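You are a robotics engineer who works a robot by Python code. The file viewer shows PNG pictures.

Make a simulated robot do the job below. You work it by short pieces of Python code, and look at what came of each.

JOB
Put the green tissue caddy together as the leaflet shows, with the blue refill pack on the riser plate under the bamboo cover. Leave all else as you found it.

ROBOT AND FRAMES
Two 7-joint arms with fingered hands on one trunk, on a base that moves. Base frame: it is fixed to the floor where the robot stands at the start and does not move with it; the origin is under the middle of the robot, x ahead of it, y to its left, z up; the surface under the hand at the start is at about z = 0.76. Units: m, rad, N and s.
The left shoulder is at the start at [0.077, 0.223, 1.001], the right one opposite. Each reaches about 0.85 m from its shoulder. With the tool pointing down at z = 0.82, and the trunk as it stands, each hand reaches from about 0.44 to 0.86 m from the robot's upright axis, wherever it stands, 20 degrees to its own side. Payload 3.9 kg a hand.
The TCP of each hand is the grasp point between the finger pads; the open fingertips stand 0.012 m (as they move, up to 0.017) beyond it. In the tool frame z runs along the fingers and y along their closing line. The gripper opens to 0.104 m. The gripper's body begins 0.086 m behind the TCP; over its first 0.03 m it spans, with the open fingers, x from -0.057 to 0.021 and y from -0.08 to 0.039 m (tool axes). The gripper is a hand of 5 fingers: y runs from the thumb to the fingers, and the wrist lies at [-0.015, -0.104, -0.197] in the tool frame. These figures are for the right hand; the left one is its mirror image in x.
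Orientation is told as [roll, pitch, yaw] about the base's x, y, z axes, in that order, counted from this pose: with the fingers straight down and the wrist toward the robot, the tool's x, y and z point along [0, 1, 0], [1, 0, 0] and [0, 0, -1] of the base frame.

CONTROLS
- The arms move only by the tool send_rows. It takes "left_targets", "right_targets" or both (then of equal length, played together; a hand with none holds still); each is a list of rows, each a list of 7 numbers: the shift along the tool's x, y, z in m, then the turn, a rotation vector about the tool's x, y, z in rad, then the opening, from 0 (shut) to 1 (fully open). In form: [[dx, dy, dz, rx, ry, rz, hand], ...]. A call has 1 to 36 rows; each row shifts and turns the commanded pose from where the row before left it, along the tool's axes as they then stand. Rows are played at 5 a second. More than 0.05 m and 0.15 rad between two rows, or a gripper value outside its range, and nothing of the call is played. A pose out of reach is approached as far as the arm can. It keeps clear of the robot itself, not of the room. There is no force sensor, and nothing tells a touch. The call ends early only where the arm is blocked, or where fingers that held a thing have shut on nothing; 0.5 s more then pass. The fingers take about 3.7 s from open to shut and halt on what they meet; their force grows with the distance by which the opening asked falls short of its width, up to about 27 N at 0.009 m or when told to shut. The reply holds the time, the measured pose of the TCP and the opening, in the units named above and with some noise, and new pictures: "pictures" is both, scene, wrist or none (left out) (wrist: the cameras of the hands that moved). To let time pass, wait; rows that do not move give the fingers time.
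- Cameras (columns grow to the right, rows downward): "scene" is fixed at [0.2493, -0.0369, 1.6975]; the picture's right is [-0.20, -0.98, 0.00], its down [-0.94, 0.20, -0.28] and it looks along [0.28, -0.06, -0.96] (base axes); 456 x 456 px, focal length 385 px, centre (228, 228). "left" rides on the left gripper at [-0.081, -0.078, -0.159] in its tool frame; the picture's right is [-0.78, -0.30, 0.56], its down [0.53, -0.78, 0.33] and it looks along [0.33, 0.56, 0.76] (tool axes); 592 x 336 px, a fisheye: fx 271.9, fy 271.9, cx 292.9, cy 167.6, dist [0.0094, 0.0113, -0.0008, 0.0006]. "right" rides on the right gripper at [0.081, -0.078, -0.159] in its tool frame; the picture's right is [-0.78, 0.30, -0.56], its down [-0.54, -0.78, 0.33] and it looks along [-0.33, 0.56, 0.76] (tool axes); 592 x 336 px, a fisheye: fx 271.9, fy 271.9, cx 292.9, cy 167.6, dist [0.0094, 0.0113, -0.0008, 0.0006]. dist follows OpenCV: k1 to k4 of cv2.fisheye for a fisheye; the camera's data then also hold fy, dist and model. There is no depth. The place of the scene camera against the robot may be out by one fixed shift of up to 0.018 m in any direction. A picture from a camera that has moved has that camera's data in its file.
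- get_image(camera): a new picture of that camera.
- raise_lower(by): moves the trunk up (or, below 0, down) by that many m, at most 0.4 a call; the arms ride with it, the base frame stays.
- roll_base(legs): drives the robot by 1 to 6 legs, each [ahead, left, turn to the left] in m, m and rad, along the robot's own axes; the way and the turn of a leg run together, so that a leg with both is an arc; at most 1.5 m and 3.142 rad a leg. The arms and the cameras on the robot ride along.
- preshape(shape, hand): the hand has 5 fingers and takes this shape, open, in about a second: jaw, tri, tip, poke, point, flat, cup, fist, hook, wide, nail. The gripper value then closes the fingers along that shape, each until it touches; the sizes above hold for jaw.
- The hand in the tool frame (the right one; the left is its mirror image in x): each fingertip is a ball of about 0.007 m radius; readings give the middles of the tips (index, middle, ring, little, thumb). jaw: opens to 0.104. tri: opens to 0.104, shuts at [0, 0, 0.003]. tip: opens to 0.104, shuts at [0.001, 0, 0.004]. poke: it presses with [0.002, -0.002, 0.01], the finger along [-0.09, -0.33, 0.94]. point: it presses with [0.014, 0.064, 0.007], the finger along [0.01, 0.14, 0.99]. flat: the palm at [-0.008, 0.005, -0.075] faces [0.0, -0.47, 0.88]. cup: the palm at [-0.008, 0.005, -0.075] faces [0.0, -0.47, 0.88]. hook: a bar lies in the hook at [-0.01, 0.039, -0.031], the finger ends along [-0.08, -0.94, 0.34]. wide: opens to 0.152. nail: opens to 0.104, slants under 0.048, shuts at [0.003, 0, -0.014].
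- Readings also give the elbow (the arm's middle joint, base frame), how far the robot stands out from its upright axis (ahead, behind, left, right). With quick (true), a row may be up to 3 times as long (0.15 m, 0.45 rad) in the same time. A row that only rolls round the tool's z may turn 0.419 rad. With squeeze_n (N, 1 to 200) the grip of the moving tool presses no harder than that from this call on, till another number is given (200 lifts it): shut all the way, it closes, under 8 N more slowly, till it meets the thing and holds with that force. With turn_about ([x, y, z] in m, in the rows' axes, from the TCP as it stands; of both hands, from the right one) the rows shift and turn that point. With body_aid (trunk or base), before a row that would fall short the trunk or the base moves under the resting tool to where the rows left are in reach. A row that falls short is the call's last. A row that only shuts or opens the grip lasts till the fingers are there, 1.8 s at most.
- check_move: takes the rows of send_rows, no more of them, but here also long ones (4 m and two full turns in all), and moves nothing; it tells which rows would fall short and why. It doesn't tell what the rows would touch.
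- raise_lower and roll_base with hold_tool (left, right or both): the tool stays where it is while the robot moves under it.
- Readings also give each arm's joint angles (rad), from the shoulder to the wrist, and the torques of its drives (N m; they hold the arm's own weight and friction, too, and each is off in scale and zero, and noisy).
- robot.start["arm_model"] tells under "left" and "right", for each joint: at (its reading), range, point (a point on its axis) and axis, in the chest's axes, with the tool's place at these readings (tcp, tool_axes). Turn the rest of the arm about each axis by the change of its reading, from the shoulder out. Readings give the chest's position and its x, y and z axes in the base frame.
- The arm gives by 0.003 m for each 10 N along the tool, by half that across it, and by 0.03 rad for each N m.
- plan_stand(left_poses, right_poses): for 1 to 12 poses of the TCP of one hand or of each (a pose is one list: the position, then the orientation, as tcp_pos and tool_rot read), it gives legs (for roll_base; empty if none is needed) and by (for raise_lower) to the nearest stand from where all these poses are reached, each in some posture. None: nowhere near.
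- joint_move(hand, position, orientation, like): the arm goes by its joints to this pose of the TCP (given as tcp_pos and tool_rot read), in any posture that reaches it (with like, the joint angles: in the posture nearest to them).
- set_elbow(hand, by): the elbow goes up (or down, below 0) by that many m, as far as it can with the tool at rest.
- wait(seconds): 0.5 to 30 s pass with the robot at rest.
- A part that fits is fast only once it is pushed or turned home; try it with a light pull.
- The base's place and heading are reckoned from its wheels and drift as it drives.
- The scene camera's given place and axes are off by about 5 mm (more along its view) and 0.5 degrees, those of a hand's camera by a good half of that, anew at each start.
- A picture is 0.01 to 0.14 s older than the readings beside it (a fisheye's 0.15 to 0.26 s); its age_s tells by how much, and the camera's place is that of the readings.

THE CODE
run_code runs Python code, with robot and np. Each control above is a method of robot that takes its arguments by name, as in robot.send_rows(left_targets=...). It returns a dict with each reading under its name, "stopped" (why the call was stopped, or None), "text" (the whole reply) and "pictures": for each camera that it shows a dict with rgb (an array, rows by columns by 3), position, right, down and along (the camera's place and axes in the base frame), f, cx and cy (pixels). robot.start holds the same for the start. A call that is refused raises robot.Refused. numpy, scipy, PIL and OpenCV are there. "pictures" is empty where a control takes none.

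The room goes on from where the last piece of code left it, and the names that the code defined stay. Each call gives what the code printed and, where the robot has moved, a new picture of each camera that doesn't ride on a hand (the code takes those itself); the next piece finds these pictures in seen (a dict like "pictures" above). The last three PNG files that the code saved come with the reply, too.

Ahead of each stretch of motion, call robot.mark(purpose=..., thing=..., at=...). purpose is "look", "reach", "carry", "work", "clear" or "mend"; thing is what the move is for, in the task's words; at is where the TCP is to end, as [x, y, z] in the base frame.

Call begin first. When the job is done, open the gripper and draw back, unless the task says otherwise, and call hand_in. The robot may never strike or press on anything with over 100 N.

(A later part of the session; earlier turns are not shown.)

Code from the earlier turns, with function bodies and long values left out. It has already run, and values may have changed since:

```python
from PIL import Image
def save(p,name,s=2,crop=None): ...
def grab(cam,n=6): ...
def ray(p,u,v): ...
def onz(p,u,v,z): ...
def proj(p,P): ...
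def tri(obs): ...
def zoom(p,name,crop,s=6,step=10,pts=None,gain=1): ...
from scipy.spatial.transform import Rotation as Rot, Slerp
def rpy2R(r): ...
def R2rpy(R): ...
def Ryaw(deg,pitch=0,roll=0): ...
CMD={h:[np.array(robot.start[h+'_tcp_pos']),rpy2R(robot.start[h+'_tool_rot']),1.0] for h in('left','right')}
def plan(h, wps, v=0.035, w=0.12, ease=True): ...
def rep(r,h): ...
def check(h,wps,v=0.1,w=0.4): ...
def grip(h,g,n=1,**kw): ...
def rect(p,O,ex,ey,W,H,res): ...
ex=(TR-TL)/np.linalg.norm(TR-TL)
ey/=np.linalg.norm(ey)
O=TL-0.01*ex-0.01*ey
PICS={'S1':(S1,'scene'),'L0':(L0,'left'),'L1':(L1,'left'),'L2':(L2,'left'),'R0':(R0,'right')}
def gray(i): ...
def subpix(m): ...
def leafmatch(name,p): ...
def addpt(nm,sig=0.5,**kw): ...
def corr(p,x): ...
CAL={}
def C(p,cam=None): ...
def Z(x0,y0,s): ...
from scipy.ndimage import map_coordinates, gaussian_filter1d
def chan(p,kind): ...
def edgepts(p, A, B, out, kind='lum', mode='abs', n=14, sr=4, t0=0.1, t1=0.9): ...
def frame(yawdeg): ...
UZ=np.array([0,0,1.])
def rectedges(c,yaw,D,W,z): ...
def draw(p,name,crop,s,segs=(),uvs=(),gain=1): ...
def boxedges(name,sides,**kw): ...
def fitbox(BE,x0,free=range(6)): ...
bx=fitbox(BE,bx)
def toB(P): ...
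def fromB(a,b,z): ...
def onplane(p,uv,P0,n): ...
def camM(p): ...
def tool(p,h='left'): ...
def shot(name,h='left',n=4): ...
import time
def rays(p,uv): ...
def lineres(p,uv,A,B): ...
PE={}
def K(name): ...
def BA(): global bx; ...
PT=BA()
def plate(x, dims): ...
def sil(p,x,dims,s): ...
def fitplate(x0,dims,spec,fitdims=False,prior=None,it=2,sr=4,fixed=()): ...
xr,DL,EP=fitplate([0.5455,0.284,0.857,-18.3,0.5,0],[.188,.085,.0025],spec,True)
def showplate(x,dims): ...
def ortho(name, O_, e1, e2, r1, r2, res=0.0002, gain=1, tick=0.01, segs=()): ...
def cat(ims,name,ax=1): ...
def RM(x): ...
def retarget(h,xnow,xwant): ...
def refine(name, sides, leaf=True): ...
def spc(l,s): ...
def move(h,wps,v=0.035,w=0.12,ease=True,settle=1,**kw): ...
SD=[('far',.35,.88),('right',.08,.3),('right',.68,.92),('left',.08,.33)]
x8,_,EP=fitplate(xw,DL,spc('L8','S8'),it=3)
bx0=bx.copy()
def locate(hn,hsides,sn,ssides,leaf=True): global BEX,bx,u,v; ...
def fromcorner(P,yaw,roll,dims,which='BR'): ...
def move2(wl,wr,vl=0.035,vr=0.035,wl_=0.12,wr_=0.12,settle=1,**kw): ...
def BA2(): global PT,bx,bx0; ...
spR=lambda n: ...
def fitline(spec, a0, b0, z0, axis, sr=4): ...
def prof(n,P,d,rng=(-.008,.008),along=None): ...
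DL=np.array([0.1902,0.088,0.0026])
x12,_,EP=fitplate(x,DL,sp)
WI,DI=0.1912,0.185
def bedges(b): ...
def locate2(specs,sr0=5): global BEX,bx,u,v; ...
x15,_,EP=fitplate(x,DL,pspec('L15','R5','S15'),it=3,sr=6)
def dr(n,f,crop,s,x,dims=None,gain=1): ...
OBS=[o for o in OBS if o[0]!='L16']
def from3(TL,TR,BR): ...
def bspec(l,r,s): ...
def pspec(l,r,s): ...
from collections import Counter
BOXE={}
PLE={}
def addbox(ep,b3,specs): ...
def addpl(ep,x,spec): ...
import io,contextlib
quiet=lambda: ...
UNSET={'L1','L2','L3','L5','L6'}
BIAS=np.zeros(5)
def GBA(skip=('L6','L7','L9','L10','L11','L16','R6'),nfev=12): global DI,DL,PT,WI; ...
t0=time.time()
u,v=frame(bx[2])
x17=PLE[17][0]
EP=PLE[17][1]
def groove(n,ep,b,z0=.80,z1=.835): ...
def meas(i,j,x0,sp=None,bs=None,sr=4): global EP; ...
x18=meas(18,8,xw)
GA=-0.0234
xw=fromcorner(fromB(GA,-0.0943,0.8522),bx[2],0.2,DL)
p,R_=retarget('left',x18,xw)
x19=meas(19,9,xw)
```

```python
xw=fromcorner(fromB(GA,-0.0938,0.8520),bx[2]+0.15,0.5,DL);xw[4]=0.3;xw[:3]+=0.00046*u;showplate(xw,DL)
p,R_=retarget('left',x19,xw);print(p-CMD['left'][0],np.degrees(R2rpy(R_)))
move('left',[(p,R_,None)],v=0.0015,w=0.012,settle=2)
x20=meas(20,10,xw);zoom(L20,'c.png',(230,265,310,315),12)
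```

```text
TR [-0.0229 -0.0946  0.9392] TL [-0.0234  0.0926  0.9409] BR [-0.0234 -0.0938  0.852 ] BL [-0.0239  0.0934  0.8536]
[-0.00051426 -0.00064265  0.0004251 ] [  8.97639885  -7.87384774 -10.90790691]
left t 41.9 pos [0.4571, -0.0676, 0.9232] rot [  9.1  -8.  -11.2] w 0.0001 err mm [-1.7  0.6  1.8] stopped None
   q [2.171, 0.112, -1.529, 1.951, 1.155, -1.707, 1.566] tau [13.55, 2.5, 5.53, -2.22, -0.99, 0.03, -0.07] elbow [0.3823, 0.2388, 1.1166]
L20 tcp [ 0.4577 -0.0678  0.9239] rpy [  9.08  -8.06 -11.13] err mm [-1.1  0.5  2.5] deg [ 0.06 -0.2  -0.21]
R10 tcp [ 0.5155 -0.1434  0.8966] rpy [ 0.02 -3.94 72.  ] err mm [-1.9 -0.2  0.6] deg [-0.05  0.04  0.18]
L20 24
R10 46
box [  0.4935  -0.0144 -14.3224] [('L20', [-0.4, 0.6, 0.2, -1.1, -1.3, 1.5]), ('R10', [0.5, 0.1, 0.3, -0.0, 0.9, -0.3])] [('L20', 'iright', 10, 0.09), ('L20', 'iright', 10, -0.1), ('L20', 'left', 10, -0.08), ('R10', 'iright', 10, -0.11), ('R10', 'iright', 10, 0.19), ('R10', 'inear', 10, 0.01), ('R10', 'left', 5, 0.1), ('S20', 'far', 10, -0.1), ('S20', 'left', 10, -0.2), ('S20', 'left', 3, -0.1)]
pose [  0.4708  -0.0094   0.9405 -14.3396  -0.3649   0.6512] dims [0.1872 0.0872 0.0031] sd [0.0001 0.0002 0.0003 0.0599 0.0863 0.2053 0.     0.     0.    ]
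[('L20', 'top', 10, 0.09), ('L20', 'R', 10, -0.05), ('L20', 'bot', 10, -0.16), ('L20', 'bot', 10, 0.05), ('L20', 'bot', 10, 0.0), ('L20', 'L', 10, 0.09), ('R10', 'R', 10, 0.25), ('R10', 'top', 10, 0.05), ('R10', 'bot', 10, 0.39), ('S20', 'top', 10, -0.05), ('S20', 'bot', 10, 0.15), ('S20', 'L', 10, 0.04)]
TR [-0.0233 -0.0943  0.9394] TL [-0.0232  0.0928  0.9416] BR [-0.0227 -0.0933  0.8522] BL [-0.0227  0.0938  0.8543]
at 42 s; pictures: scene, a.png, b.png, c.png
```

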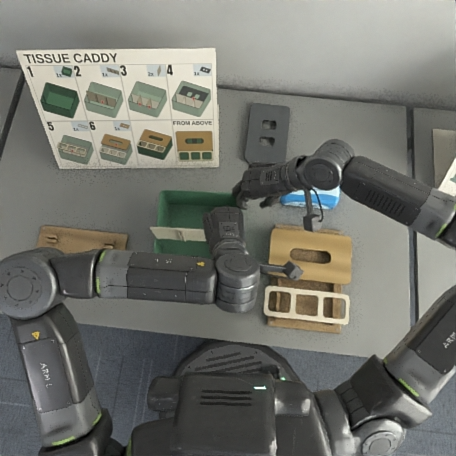

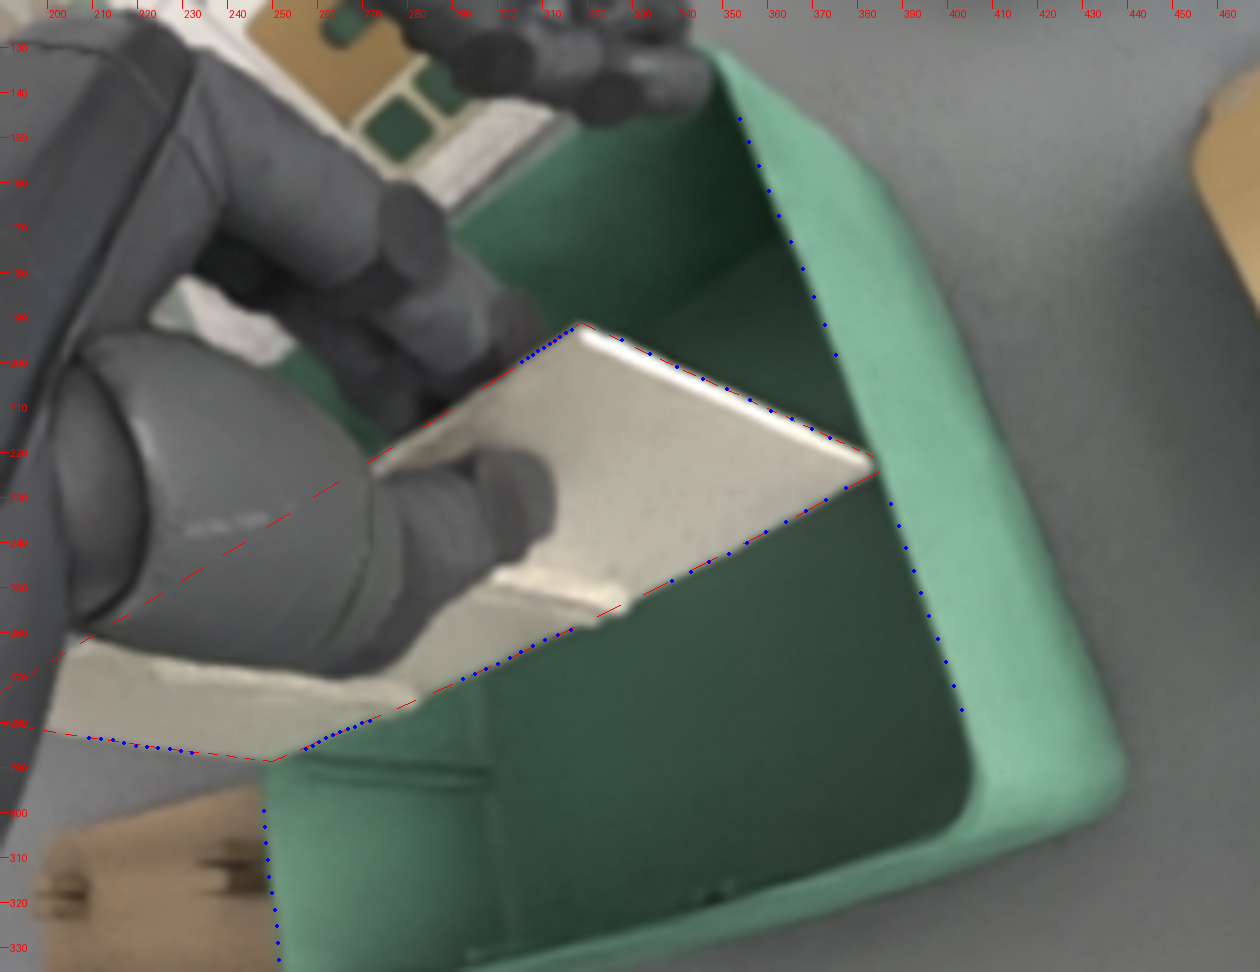

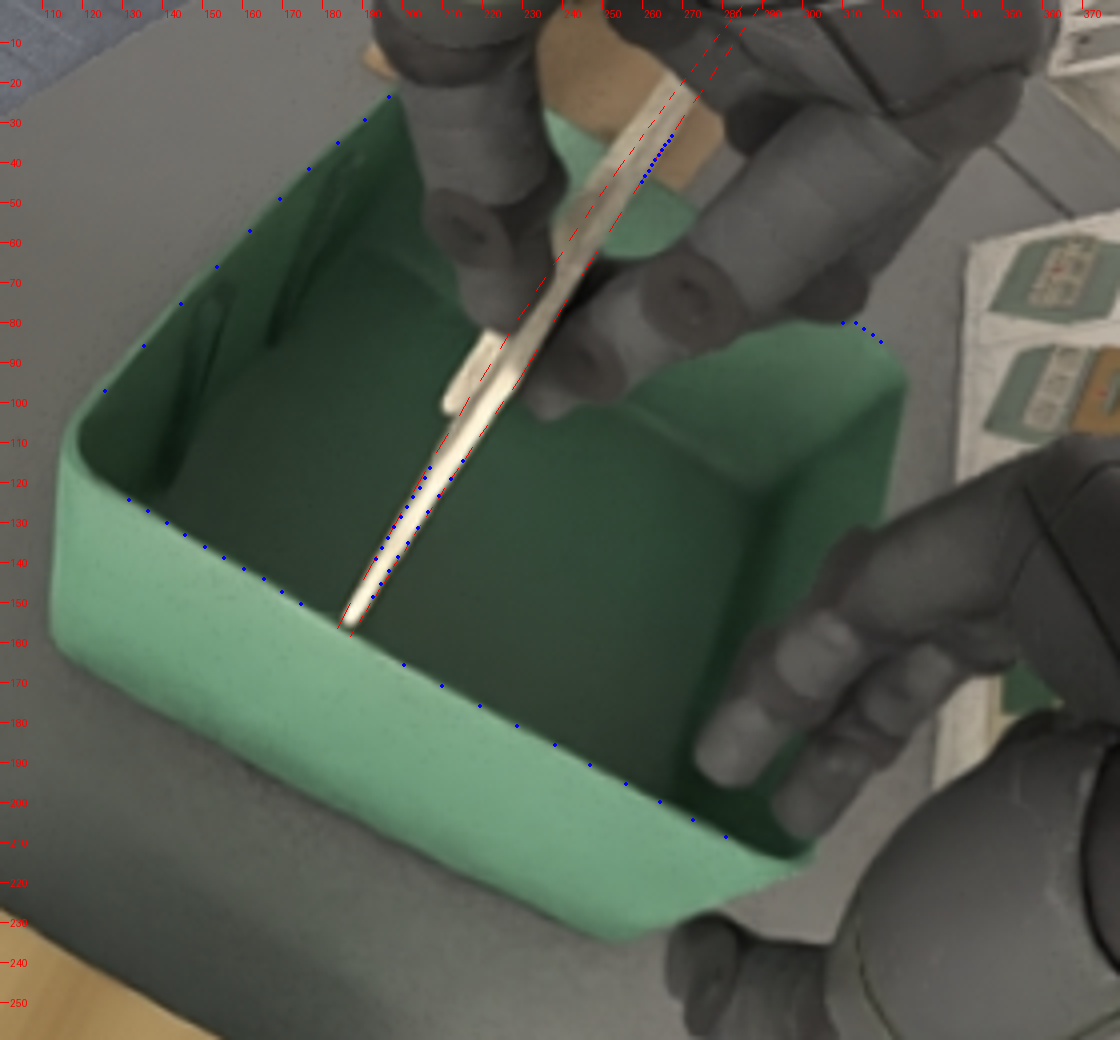

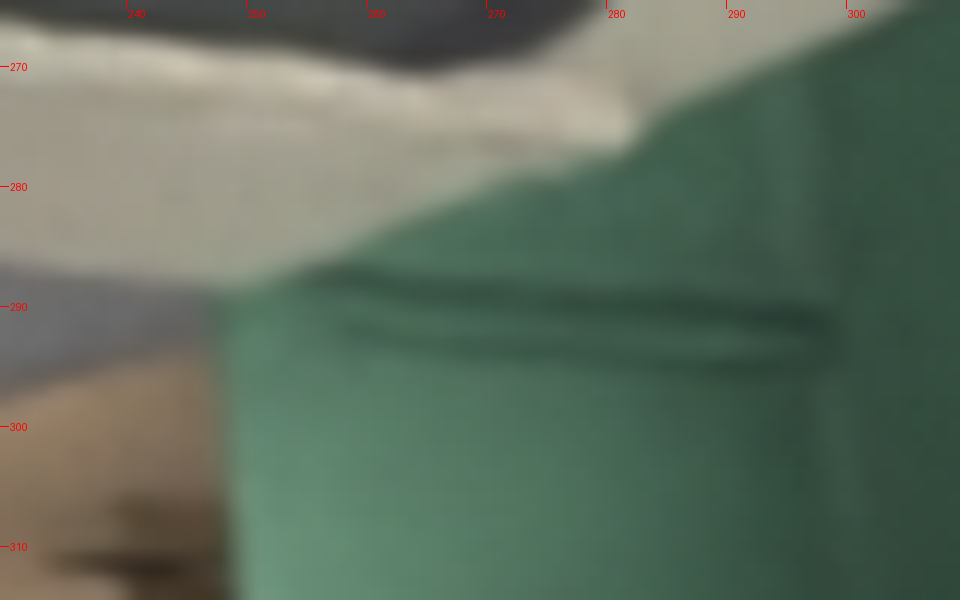

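```python
xw=fromcorner(fromB(GA,-0.0935,0.839),bx[2]+0.05,0.1,DL)
p,R_=retarget('left',x20,xw);print(p-CMD['left'][0],np.degrees(R2rpy(R_)))
move('left',[(p,R_,None)],v=0.003,w=0.012,settle=1)
def pspec2(l,r,s): return [(a,b,c,min(d,.65) if b in'RL' else d,e,f) for a,b,c,d,e,f in pspec(l,r,s)]
x21=meas(21,11,xw,pspec2);zoom(L21,'c.png',(230,265,310,315),12)
```

```text
[-0.00016218  0.00056474 -0.01352869] [  8.4434569   -7.47626277 -10.77130947]
left t 43.6 pos [0.4571, -0.0663, 0.9093] rot [  8.7  -7.8 -11.1] w 0.0001 err mm [-1.5  1.4  1.5] stopped None
   q [2.145, 0.117, -1.548, 1.97, 1.126, -1.696, 1.588] tau [13.08, 2.14, 4.83, -2.33, -0.8, -0.31, -0.12] elbow [0.3871, 0.2416, 1.1064]
L21 tcp [ 0.4561 -0.0654  0.9098] rpy [  8.78  -7.83 -11.  ] err mm [-2.5  2.3  2. ] deg [ 0.26 -0.41 -0.19]
R11 tcp [ 0.5154 -0.1435  0.8966] rpy [ 0.01 -3.94 72.  ] err mm [-2.  -0.3  0.6] deg [-0.05  0.03  0.18]
L21 29
R11 45
box [  0.4941  -0.0126 -14.3205] [('L21', [-0.3, -0.0, -0.1, 3.0, -1.7, 1.5]), ('R11', [1.0, -0.4, 0.2, 0.3, 1.3, 1.1])] [('L21', 'iright', 10, 0.28), ('L21', 'iright', 10, -0.2), ('L21', 'left', 10, 0.0), ('R11', 'iright', 10, -0.17), ('R11', 'iright', 10, 0.08), ('R11', 'inear', 8, -0.1), ('R11', 'left', 7, 0.07), ('S21', 'far', 10, -0.1), ('S21', 'left', 10, -0.25), ('S21', 'left', 4, -0.62)]
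pose [  0.4692  -0.0081   0.9291 -13.1339  -0.4796   3.1477] dims [0.1872 0.0872 0.0031] sd [0.0001 0.0002 0.0003 0.0633 0.0925 0.2261 0.     0.     0.    ]
[('L21', 'top', 10, 0.05), ('L21', 'R', 10, -0.01), ('L21', 'bot', 10, -0.05), ('L21', 'bot', 10, -0.15), ('L21', 'bot', 10, 0.1), ('L21', 'L', 10, 0.2), ('R11', 'R', 10, 0.24), ('R11', 'top', 10, 0.1), ('R11', 'bot', 10, 0.45), ('S21', 'top', 10, 0.1), ('S21', 'bot', 10, 0.15), ('S21', 'L', 10, -0.14)]
TR [-0.0232 -0.0953  0.924 ] TL [-0.0272  0.0916  0.9342] BR [-0.0226 -0.0905  0.8368] BL [-0.0266  0.0964  0.8471]
at 44 s; pictures: scene, a.png, b.png, c.png
```

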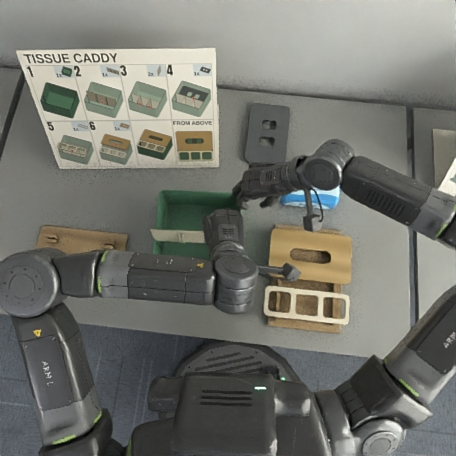

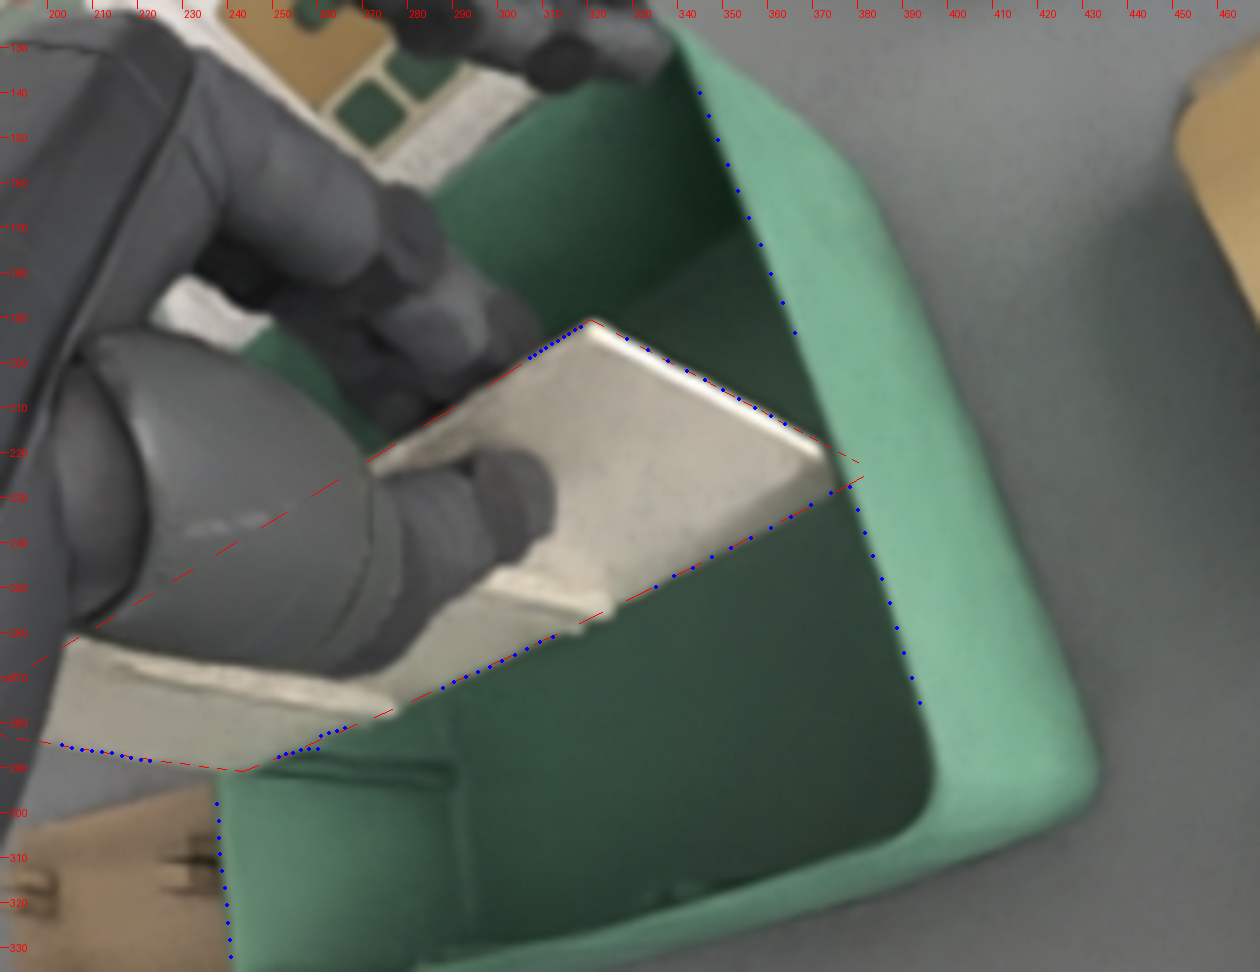

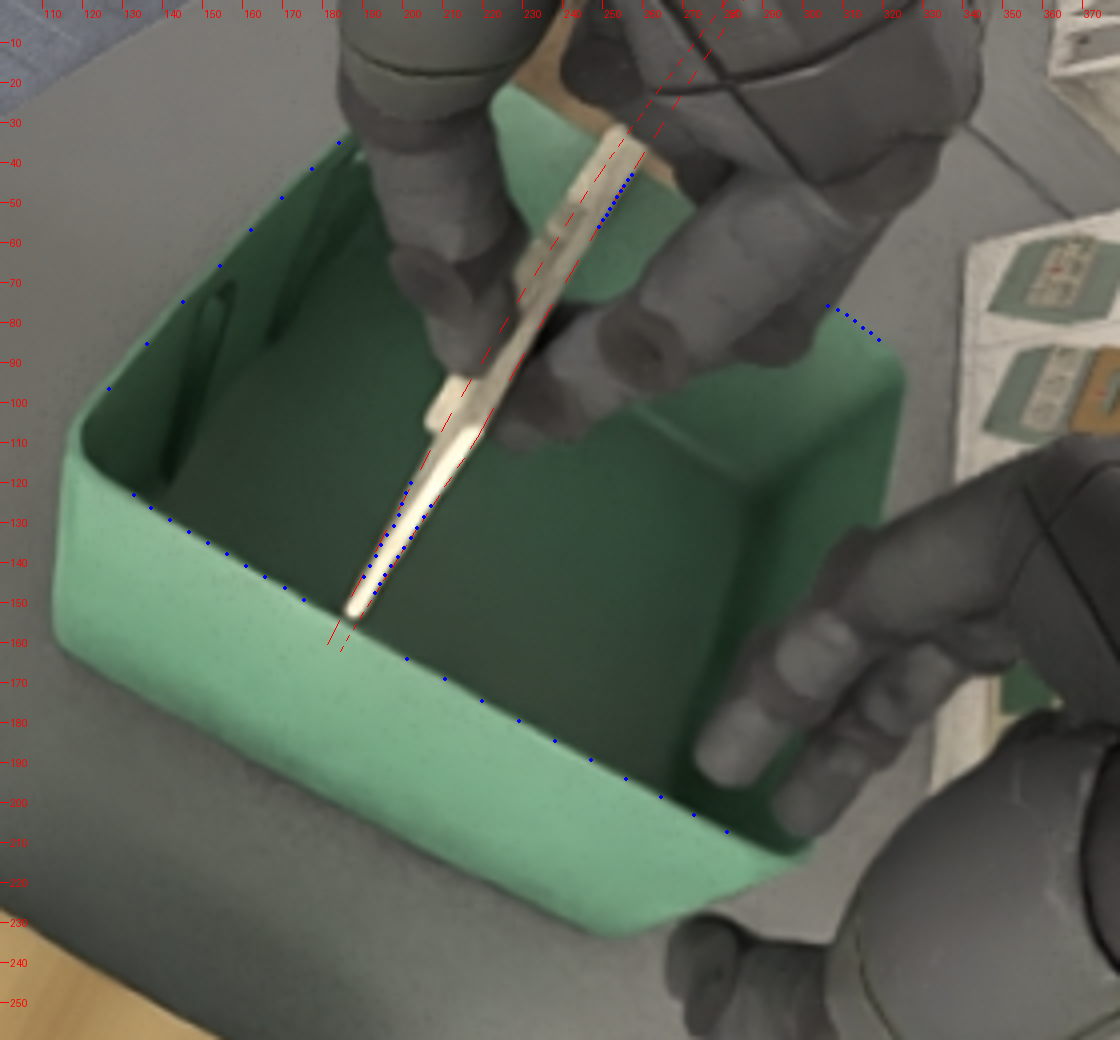

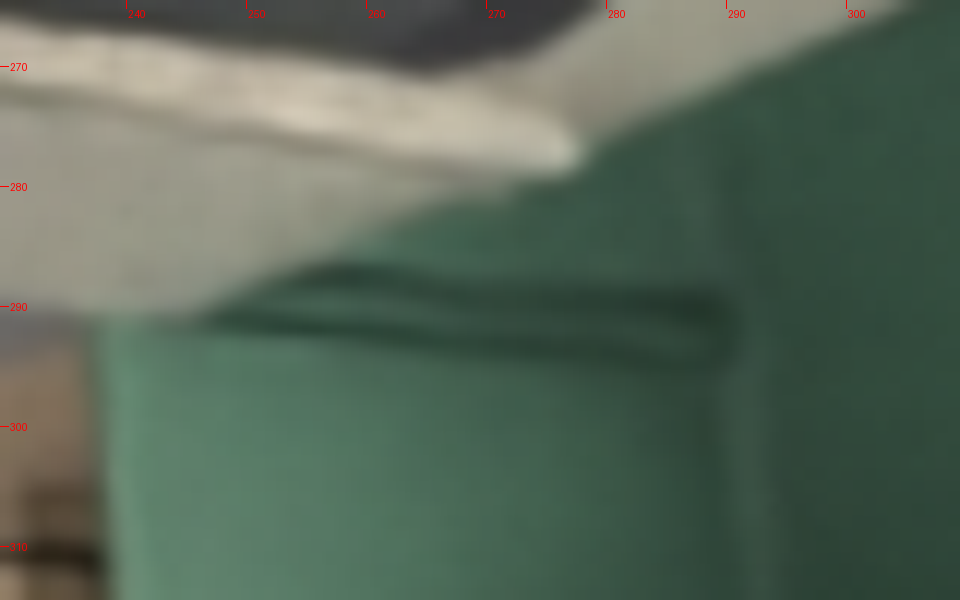

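```python
def turn(h,P,yaw=0,tilt=0,roll=0,d=(0,0,0)):
    dR=Rot.from_rotvec(np.radians(yaw*UZ+tilt*v+roll*u)).as_matrix()
    return P+dR@(CMD[h][0]-P)+d[0]*u+d[1]*v+d[2]*UZ,dR@CMD[h][1],None
move('left',[turn('left',fromB(GA,-0.093,0.85),yaw=-1.8,roll=0.5,d=(-0.0003,-0.0008,0))],v=0.0015,w=0.012,settle=2)
x22=meas(22,12,x21,pspec2);zoom(L22,'c.png',(230,265,310,315),12)
```

```text
left t 44.9 pos [0.4587, -0.0688, 0.9109] rot [  9.   -7.4 -12.8] w 0.0001 err mm [-0.2  0.4  2.8] stopped None
   q [2.143, 0.119, -1.545, 1.965, 1.127, -1.681, 1.555] tau [13.79, 2.69, 5.6, -1.66, -1.02, 0.06, -0.05] elbow [0.386, 0.2412, 1.1048]
L22 tcp [ 0.4564 -0.0689  0.9108] rpy [  9.04  -7.41 -12.83] err mm [-2.5  0.3  2.7] deg [ 0.11  0.07 -0.18]
R12 tcp [ 0.5155 -0.1434  0.8967] rpy [ 0.01 -3.94 72.  ] err mm [-1.9 -0.2  0.7] deg [-0.06  0.03  0.18]
L22 24
R12 45
box [  0.4932  -0.0152 -13.7497] [('L22', [-0.6, 0.6, 0.4, 1.1, -0.4, -1.9]), ('R12', [0.5, 0.0, 0.2, 0.5, 1.8, -0.4])] [('L22', 'iright', 10, 0.09), ('L22', 'iright', 10, -0.1), ('L22', 'left', 9, -0.17), ('R12', 'iright', 10, -0.2), ('R12', 'iright', 10, 0.08), ('R12', 'inear', 9, -0.06), ('R12', 'left', 5, 0.24), ('S22', 'far', 10, -0.22), ('S22', 'left', 10, -0.35), ('S22', 'left', 3, -0.22)]
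pose [  0.4708  -0.0103   0.9266 -14.1667  -0.0707   1.1242] dims [0.1872 0.0872 0.0031] sd [0.0001 0.0002 0.0003 0.0643 0.096  0.2227 0.     0.     0.    ]
[('L22', 'top', 10, 0.09), ('L22', 'R', 10, -0.07), ('L22', 'bot', 9, -0.11), ('L22', 'bot', 10, -0.1), ('L22', 'bot', 9, 0.09), ('L22', 'L', 10, 0.27), ('R12', 'R', 10, 0.3), ('R12', 'top', 10, 0.13), ('R12', 'bot', 10, 0.49), ('S22', 'top', 10, 0.19), ('S22', 'bot', 10, 0.19), ('S22', 'L', 10, -0.19)]
TR [-0.0236 -0.0941  0.9247] TL [-0.0223  0.093   0.9284] BR [-0.0235 -0.0924  0.8375] BL [-0.0221  0.0947  0.8412]
at 45 s; pictures: scene, a.png, b.png, c.png
```

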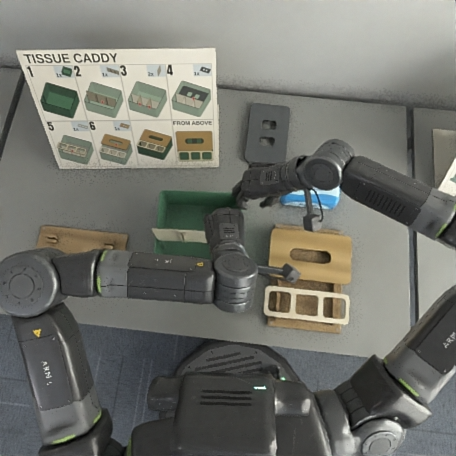

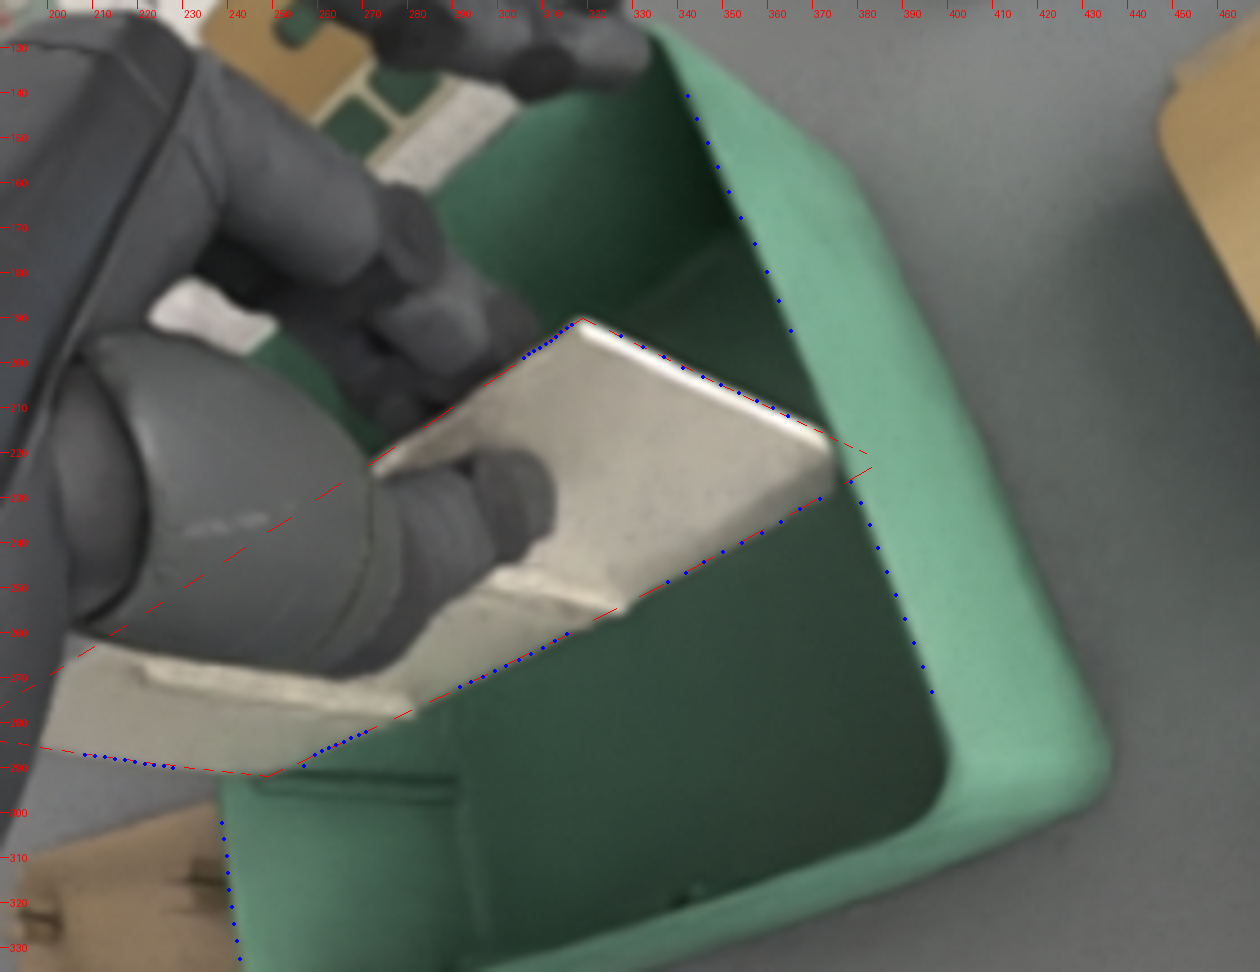

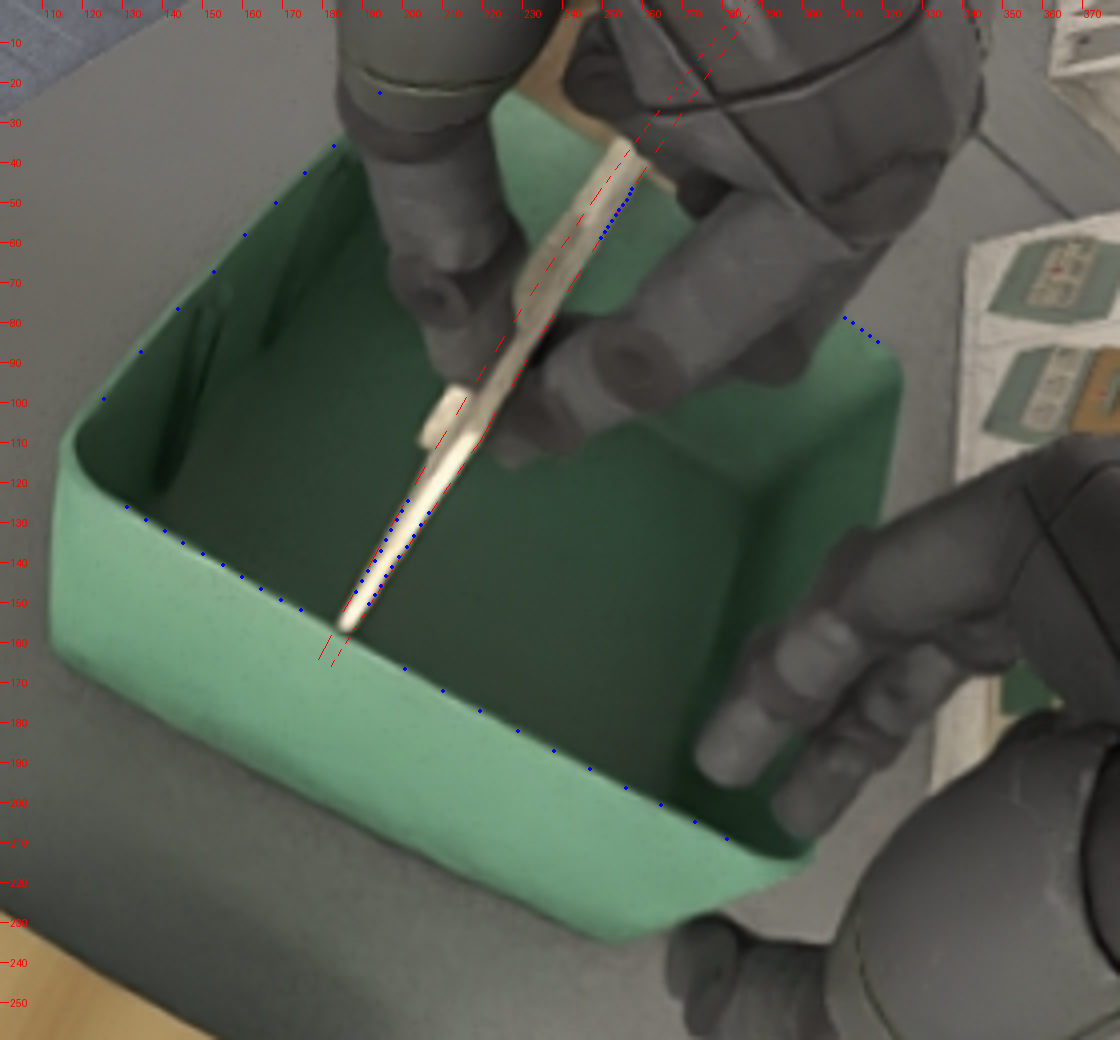

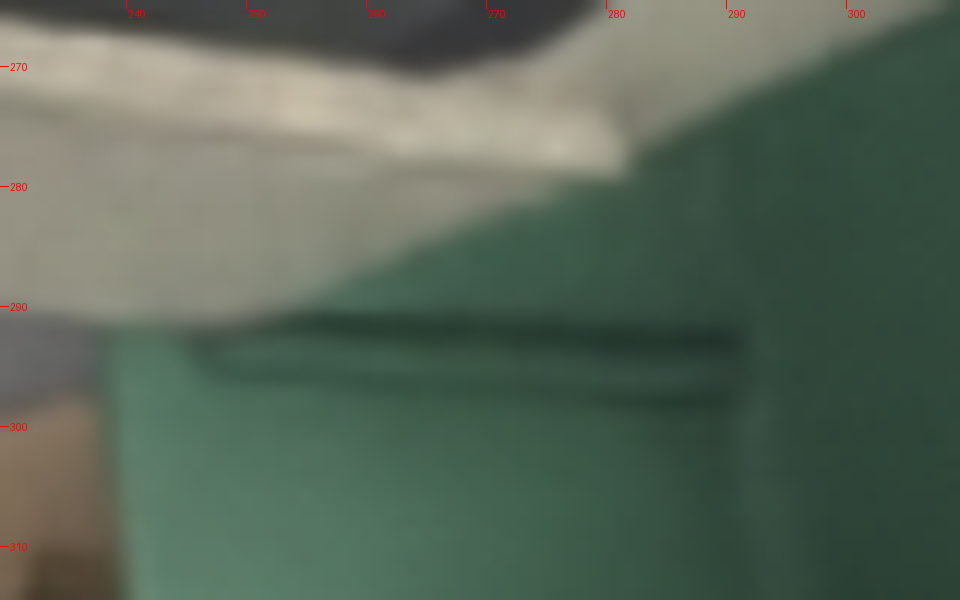

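```python
move('left',[turn('left',fromB(GA,-0.093,0.85),yaw=0.5,roll=-1.1,d=(0.0002,0,-0.003)),turn('left',fromB(GA,-0.093,0.85),yaw=0.6,roll=-1.2,d=(0.0004,0,-0.022))],v=0.004,w=0.012,settle=1)
def pspec3(l,r,s): return [(l,'top',.01,.06,'red','fall'),(l,'R',.1,.45,'red','fall'),(l,'bot',.16,.27,'red','fall'),(l,'bot',.42,.6,'red','fall'),(l,'bot',.78,.88,'red','fall'),(l,'L',.35,.5,'red','fall'),(r,'R',.15,.45,'red','fall'),(r,'top',.3,.4,'red','fall'),(s,'top',.4,.95,'red','fall'),(s,'bot',.72,.92,'red','fall'),(s,'L',.15,.45,'red','fall')]
x=x22.copy();x[2]-=0.024;x[5]=0;x23=meas(23,13,x,pspec3)
```

```text
left t 47.3 pos [0.4584, -0.0668, 0.8865] rot [  7.8  -7.3 -12. ] w 0.0001 err mm [-0.9  1.2  1.1] stopped None
   q [2.1, 0.126, -1.59, 1.988, 1.077, -1.655, 1.607] tau [14.16, 2.49, 5.76, -1.77, -0.89, -0.15, -0.14] elbow [0.3922, 0.2417, 1.0954]
L23 tcp [ 0.4582 -0.0673  0.888 ] rpy [  7.83  -7.32 -11.9 ] err mm [-1.1  0.7  2.6] deg [ 0.13  0.13 -0.01]
R13 tcp [ 0.5169 -0.1434  0.8971] rpy [ 0.08 -3.92 72.06] err mm [-0.5 -0.3  1.1] deg [-0.05  0.1   0.25]
L23 28
R13 45
box [  0.4939  -0.0151 -13.6824] [('L23', [-0.3, 0.4, -0.1, 1.1, -1.5, 0.2]), ('R13', [0.3, -0.3, -0.2, 1.1, 1.0, -0.2])] [('L23', 'iright', 10, 0.24), ('L23', 'iright', 10, -0.11), ('L23', 'left', 9, -0.0), ('R13', 'iright', 10, -0.28), ('R13', 'iright', 10, 0.21), ('R13', 'inear', 7, 0.01), ('R13', 'left', 7, 0.09), ('S23', 'far', 10, 0.14), ('S23', 'left', 10, -0.1), ('S23', 'left', 4, -0.38)]
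pose [  0.4717  -0.0084   0.9031 -13.5609  -0.1113  -0.1186] dims [0.1872 0.0872 0.0031] sd [0.0001 0.0002 0.0004 0.0628 0.1205 0.2563 0.     0.     0.    ]
[('L23', 'top', 10, 0.05), ('L23', 'R', 10, 0.0), ('L23', 'bot', 10, 0.0), ('L23', 'bot', 10, 0.1), ('L23', 'bot', 9, -0.1), ('L23', 'L', 10, 0.1), ('R13', 'R', 10, 0.08), ('R13', 'top', 10, 0.11), ('S23', 'top', 10, -0.15), ('S23', 'bot', 10, -0.05), ('S23', 'L', 10, -0.24)]
TR [-0.0229 -0.0924  0.9033] TL [-0.0233  0.0948  0.903 ] BR [-0.0228 -0.0926  0.8161] BL [-0.0232  0.0946  0.8157]
at 47 s; pictures: scene, a.png, b.png
```

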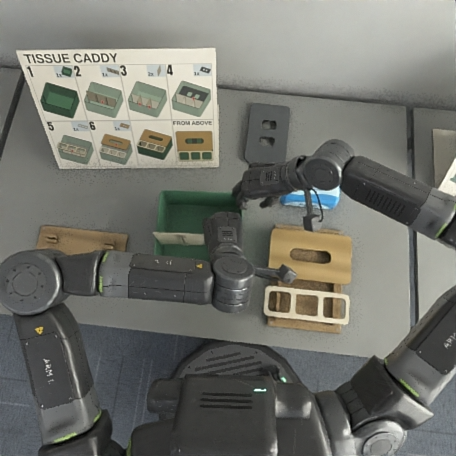

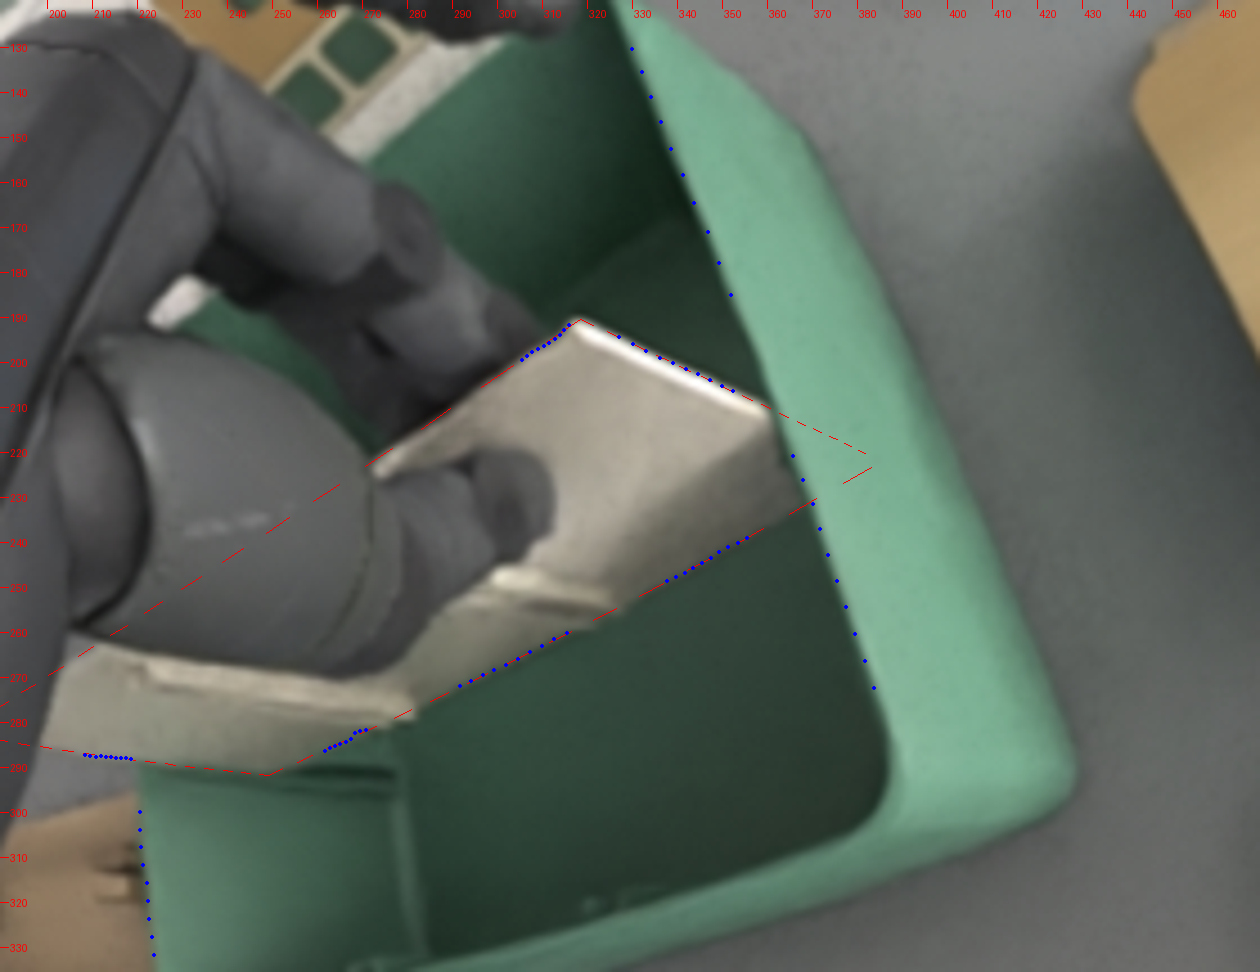

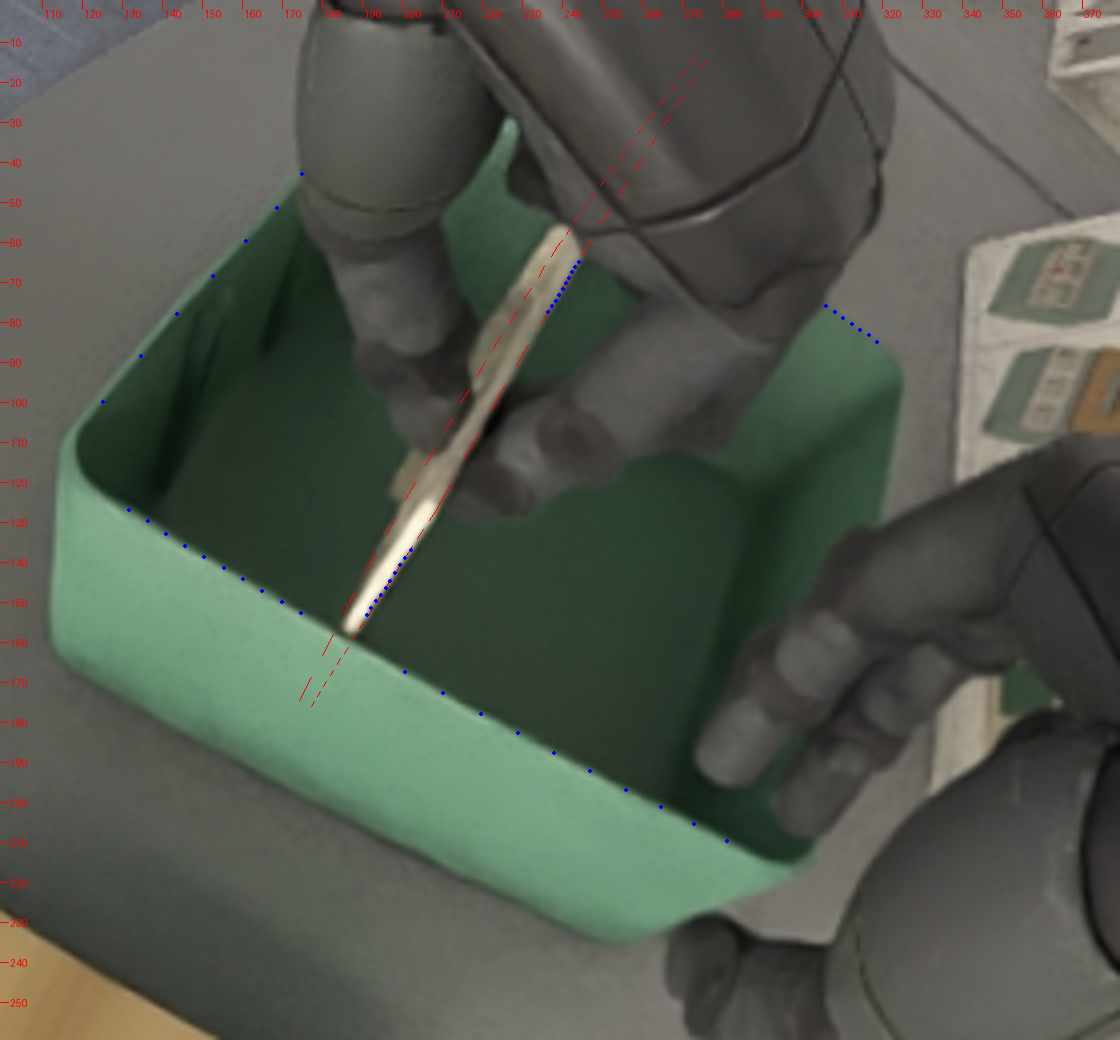

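```python
move('left',[(CMD['left'][0]+[0,0,-0.047],None,None)],v=0.006,settle=1)
shot('L24');shot('R14','right');shot('S24','scene')
save(L24,'a.png');save(R14,'b.png')
locate2({'L24':[('iright',.15,.4),('iright',.72,.9),('left',.08,.3)],'R14':[('iright',.12,.45),('iright',.72,.9)],'S24':[('far',.1,.5),('left',.5,.93)]})
x=x23.copy();x[2]-=0.047
x24,_,EP=fitplate(x,DL,[('L24','top',.02,.07,'red','fall'),('L24','bot',.45,.6,'red','fall'),('L24','bot',.78,.88,'red','fall'),('R14','top',.3,.4,'red','fall'),('S24','top',.4,.9,'red','fall')],prior=lambda z:[(toB(z[:3])[1])/.0005,(z[4])/.3,(z[3]-bx[2])/.2]);showplate(x24,DL)
```

```text
left t 49.5 pos [0.4577, -0.0675, 0.84] rot [  7.9  -7.3 -12.1] w 0.0001 err mm [-1.6  0.5  1.6] stopped None
   q [2.018, 0.112, -1.672, 2.011, 0.97, -1.634, 1.667] tau [13.47, 2.2, 5.22, -0.8, -0.98, -0.12, -0.11] elbow [0.399, 0.2371, 1.0641]
L24 tcp [ 0.4578 -0.0687  0.8403] rpy [  7.91  -7.37 -12.01] err mm [-1.5 -0.7  1.9] deg [ 0.19  0.06 -0.11]
R14 tcp [ 0.5169 -0.1435  0.8976] rpy [ 0.03 -3.95 72.06] err mm [-0.5 -0.3  1.6] deg [-0.03  0.05  0.24]
L24 35
R14 45
box [  0.4932  -0.0157 -13.648 ] [('L24', [-2.3, 0.0, -0.5, -0.5, -1.8, -0.7]), ('R14', [0.1, 0.1, 0.3, -0.0, 0.4, -0.5])] [('L24', 'iright', 10, 0.1), ('L24', 'iright', 10, -0.1), ('L24', 'left', 4, 0.19), ('R14', 'iright', 10, -0.17), ('R14', 'iright', 10, 0.12), ('S24', 'far', 10, -0.08), ('S24', 'left', 10, -0.28)]
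pose [  0.47    -0.0101   0.8597 -13.6315  -0.1216   0.3453] dims [0.1872 0.0872 0.0031] sd [0.0004 0.0005 0.0011 0.1959 0.2149 0.6088 0.     0.     0.    ]
[('L24', 'top', 10, -0.01), ('L24', 'bot', 10, 0.13), ('L24', 'bot', 10, -0.03), ('R14', 'top', 3, -0.02), ('S24', 'top', 10, -0.04)]
TR [-0.0239 -0.0936  0.8591] TL [-0.0239  0.0936  0.8603] BR [-0.0237 -0.0931  0.7719] BL [-0.0237  0.0941  0.773 ]
at 50 s; pictures: scene, a.png, b.png
```

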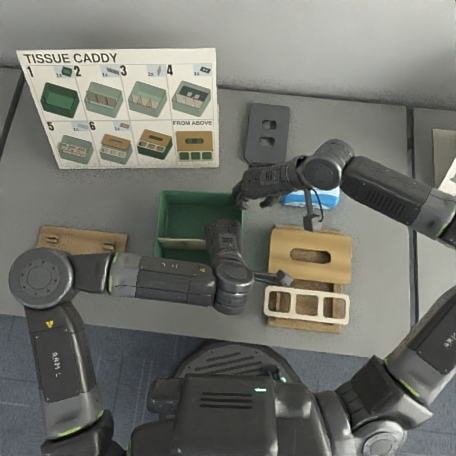

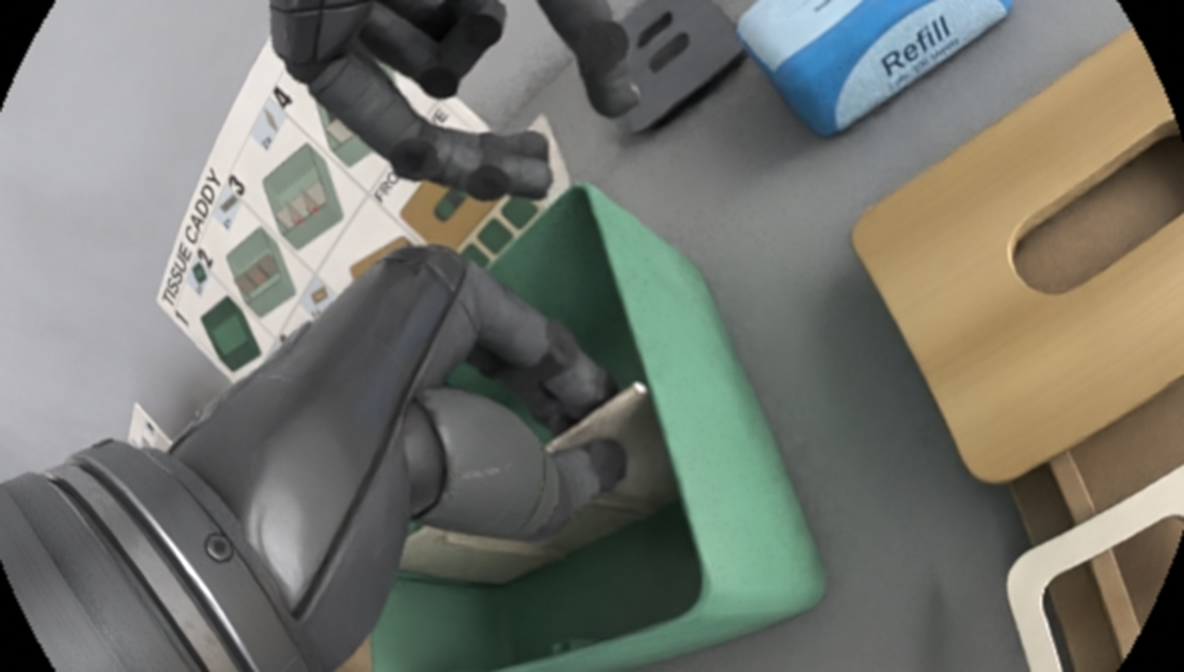

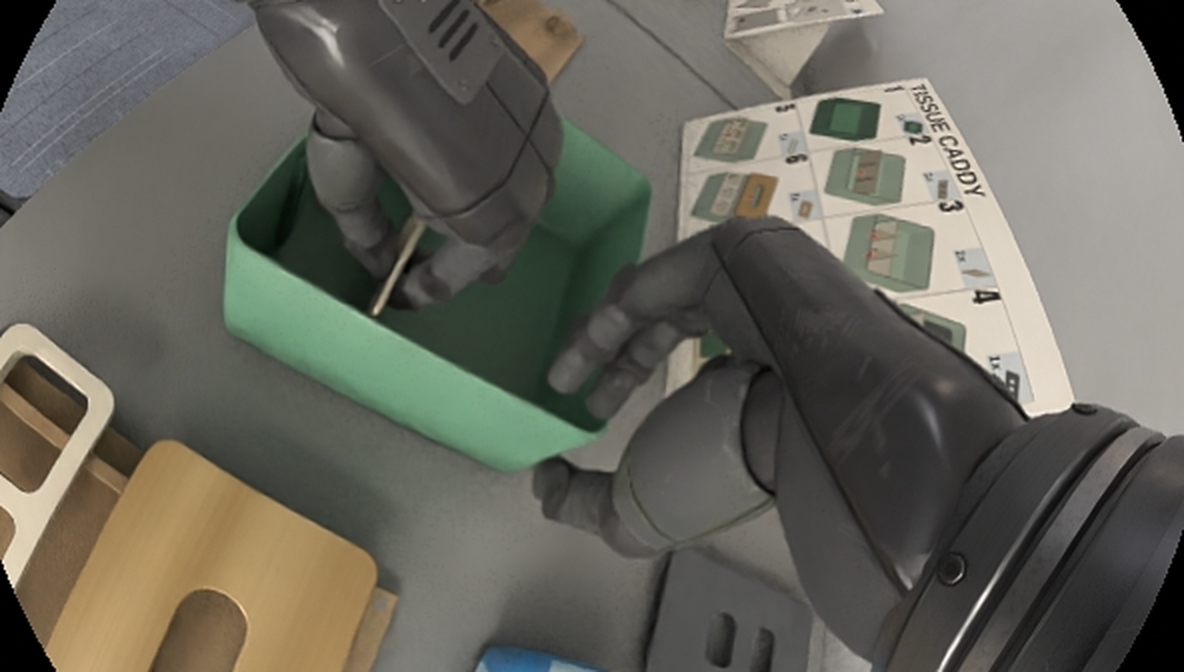

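```python
robot.mark(purpose='work',thing='long divider',at=(CMD['left'][0]+[0,0,-0.005]).round(4).tolist())
move('left',[(CMD['left'][0]+[0,0,-0.008],None,None)],v=0.003,settle=1)
shot('L25');shot('R15','right');shot('S25','scene')
cat([np.array(Image.fromarray(s['rgb']).crop((170,150,400,336)).resize((690,558),Image.BICUBIC)) for s in(L24,L25)],'a.png')
cat([np.array(Image.fromarray(s['rgb']).crop((160,100,240,180)).resize((640,640),Image.BICUBIC)) for s in(R14,R15)],'b.png')
```

```text
left t 50.6 pos [0.4589, -0.0678, 0.8388] rot [  7.8  -7.7 -12. ] w 0.0001 err mm [-0.4  0.2  8.4] stopped None
   q [2.007, 0.112, -1.677, 2.011, 0.955, -1.632, 1.67] tau [9.37, 0.7, 1.68, -0.82, 0.67, 0.41, -0.2] elbow [0.3964, 0.2417, 1.0658]
L25 tcp [ 0.4585 -0.0673  0.8387] rpy [  7.83  -7.69 -11.88] err mm [-0.8  0.7  8.3] deg [ 0.04 -0.23  0.01]
R15 tcp [ 0.5158 -0.1428  0.8985] rpy [ 0.06 -3.95 71.92] err mm [-1.7  0.3  2.5] deg [-0.02  0.07  0.11]
at 51 s; pictures: scene, a.png, b.png
```

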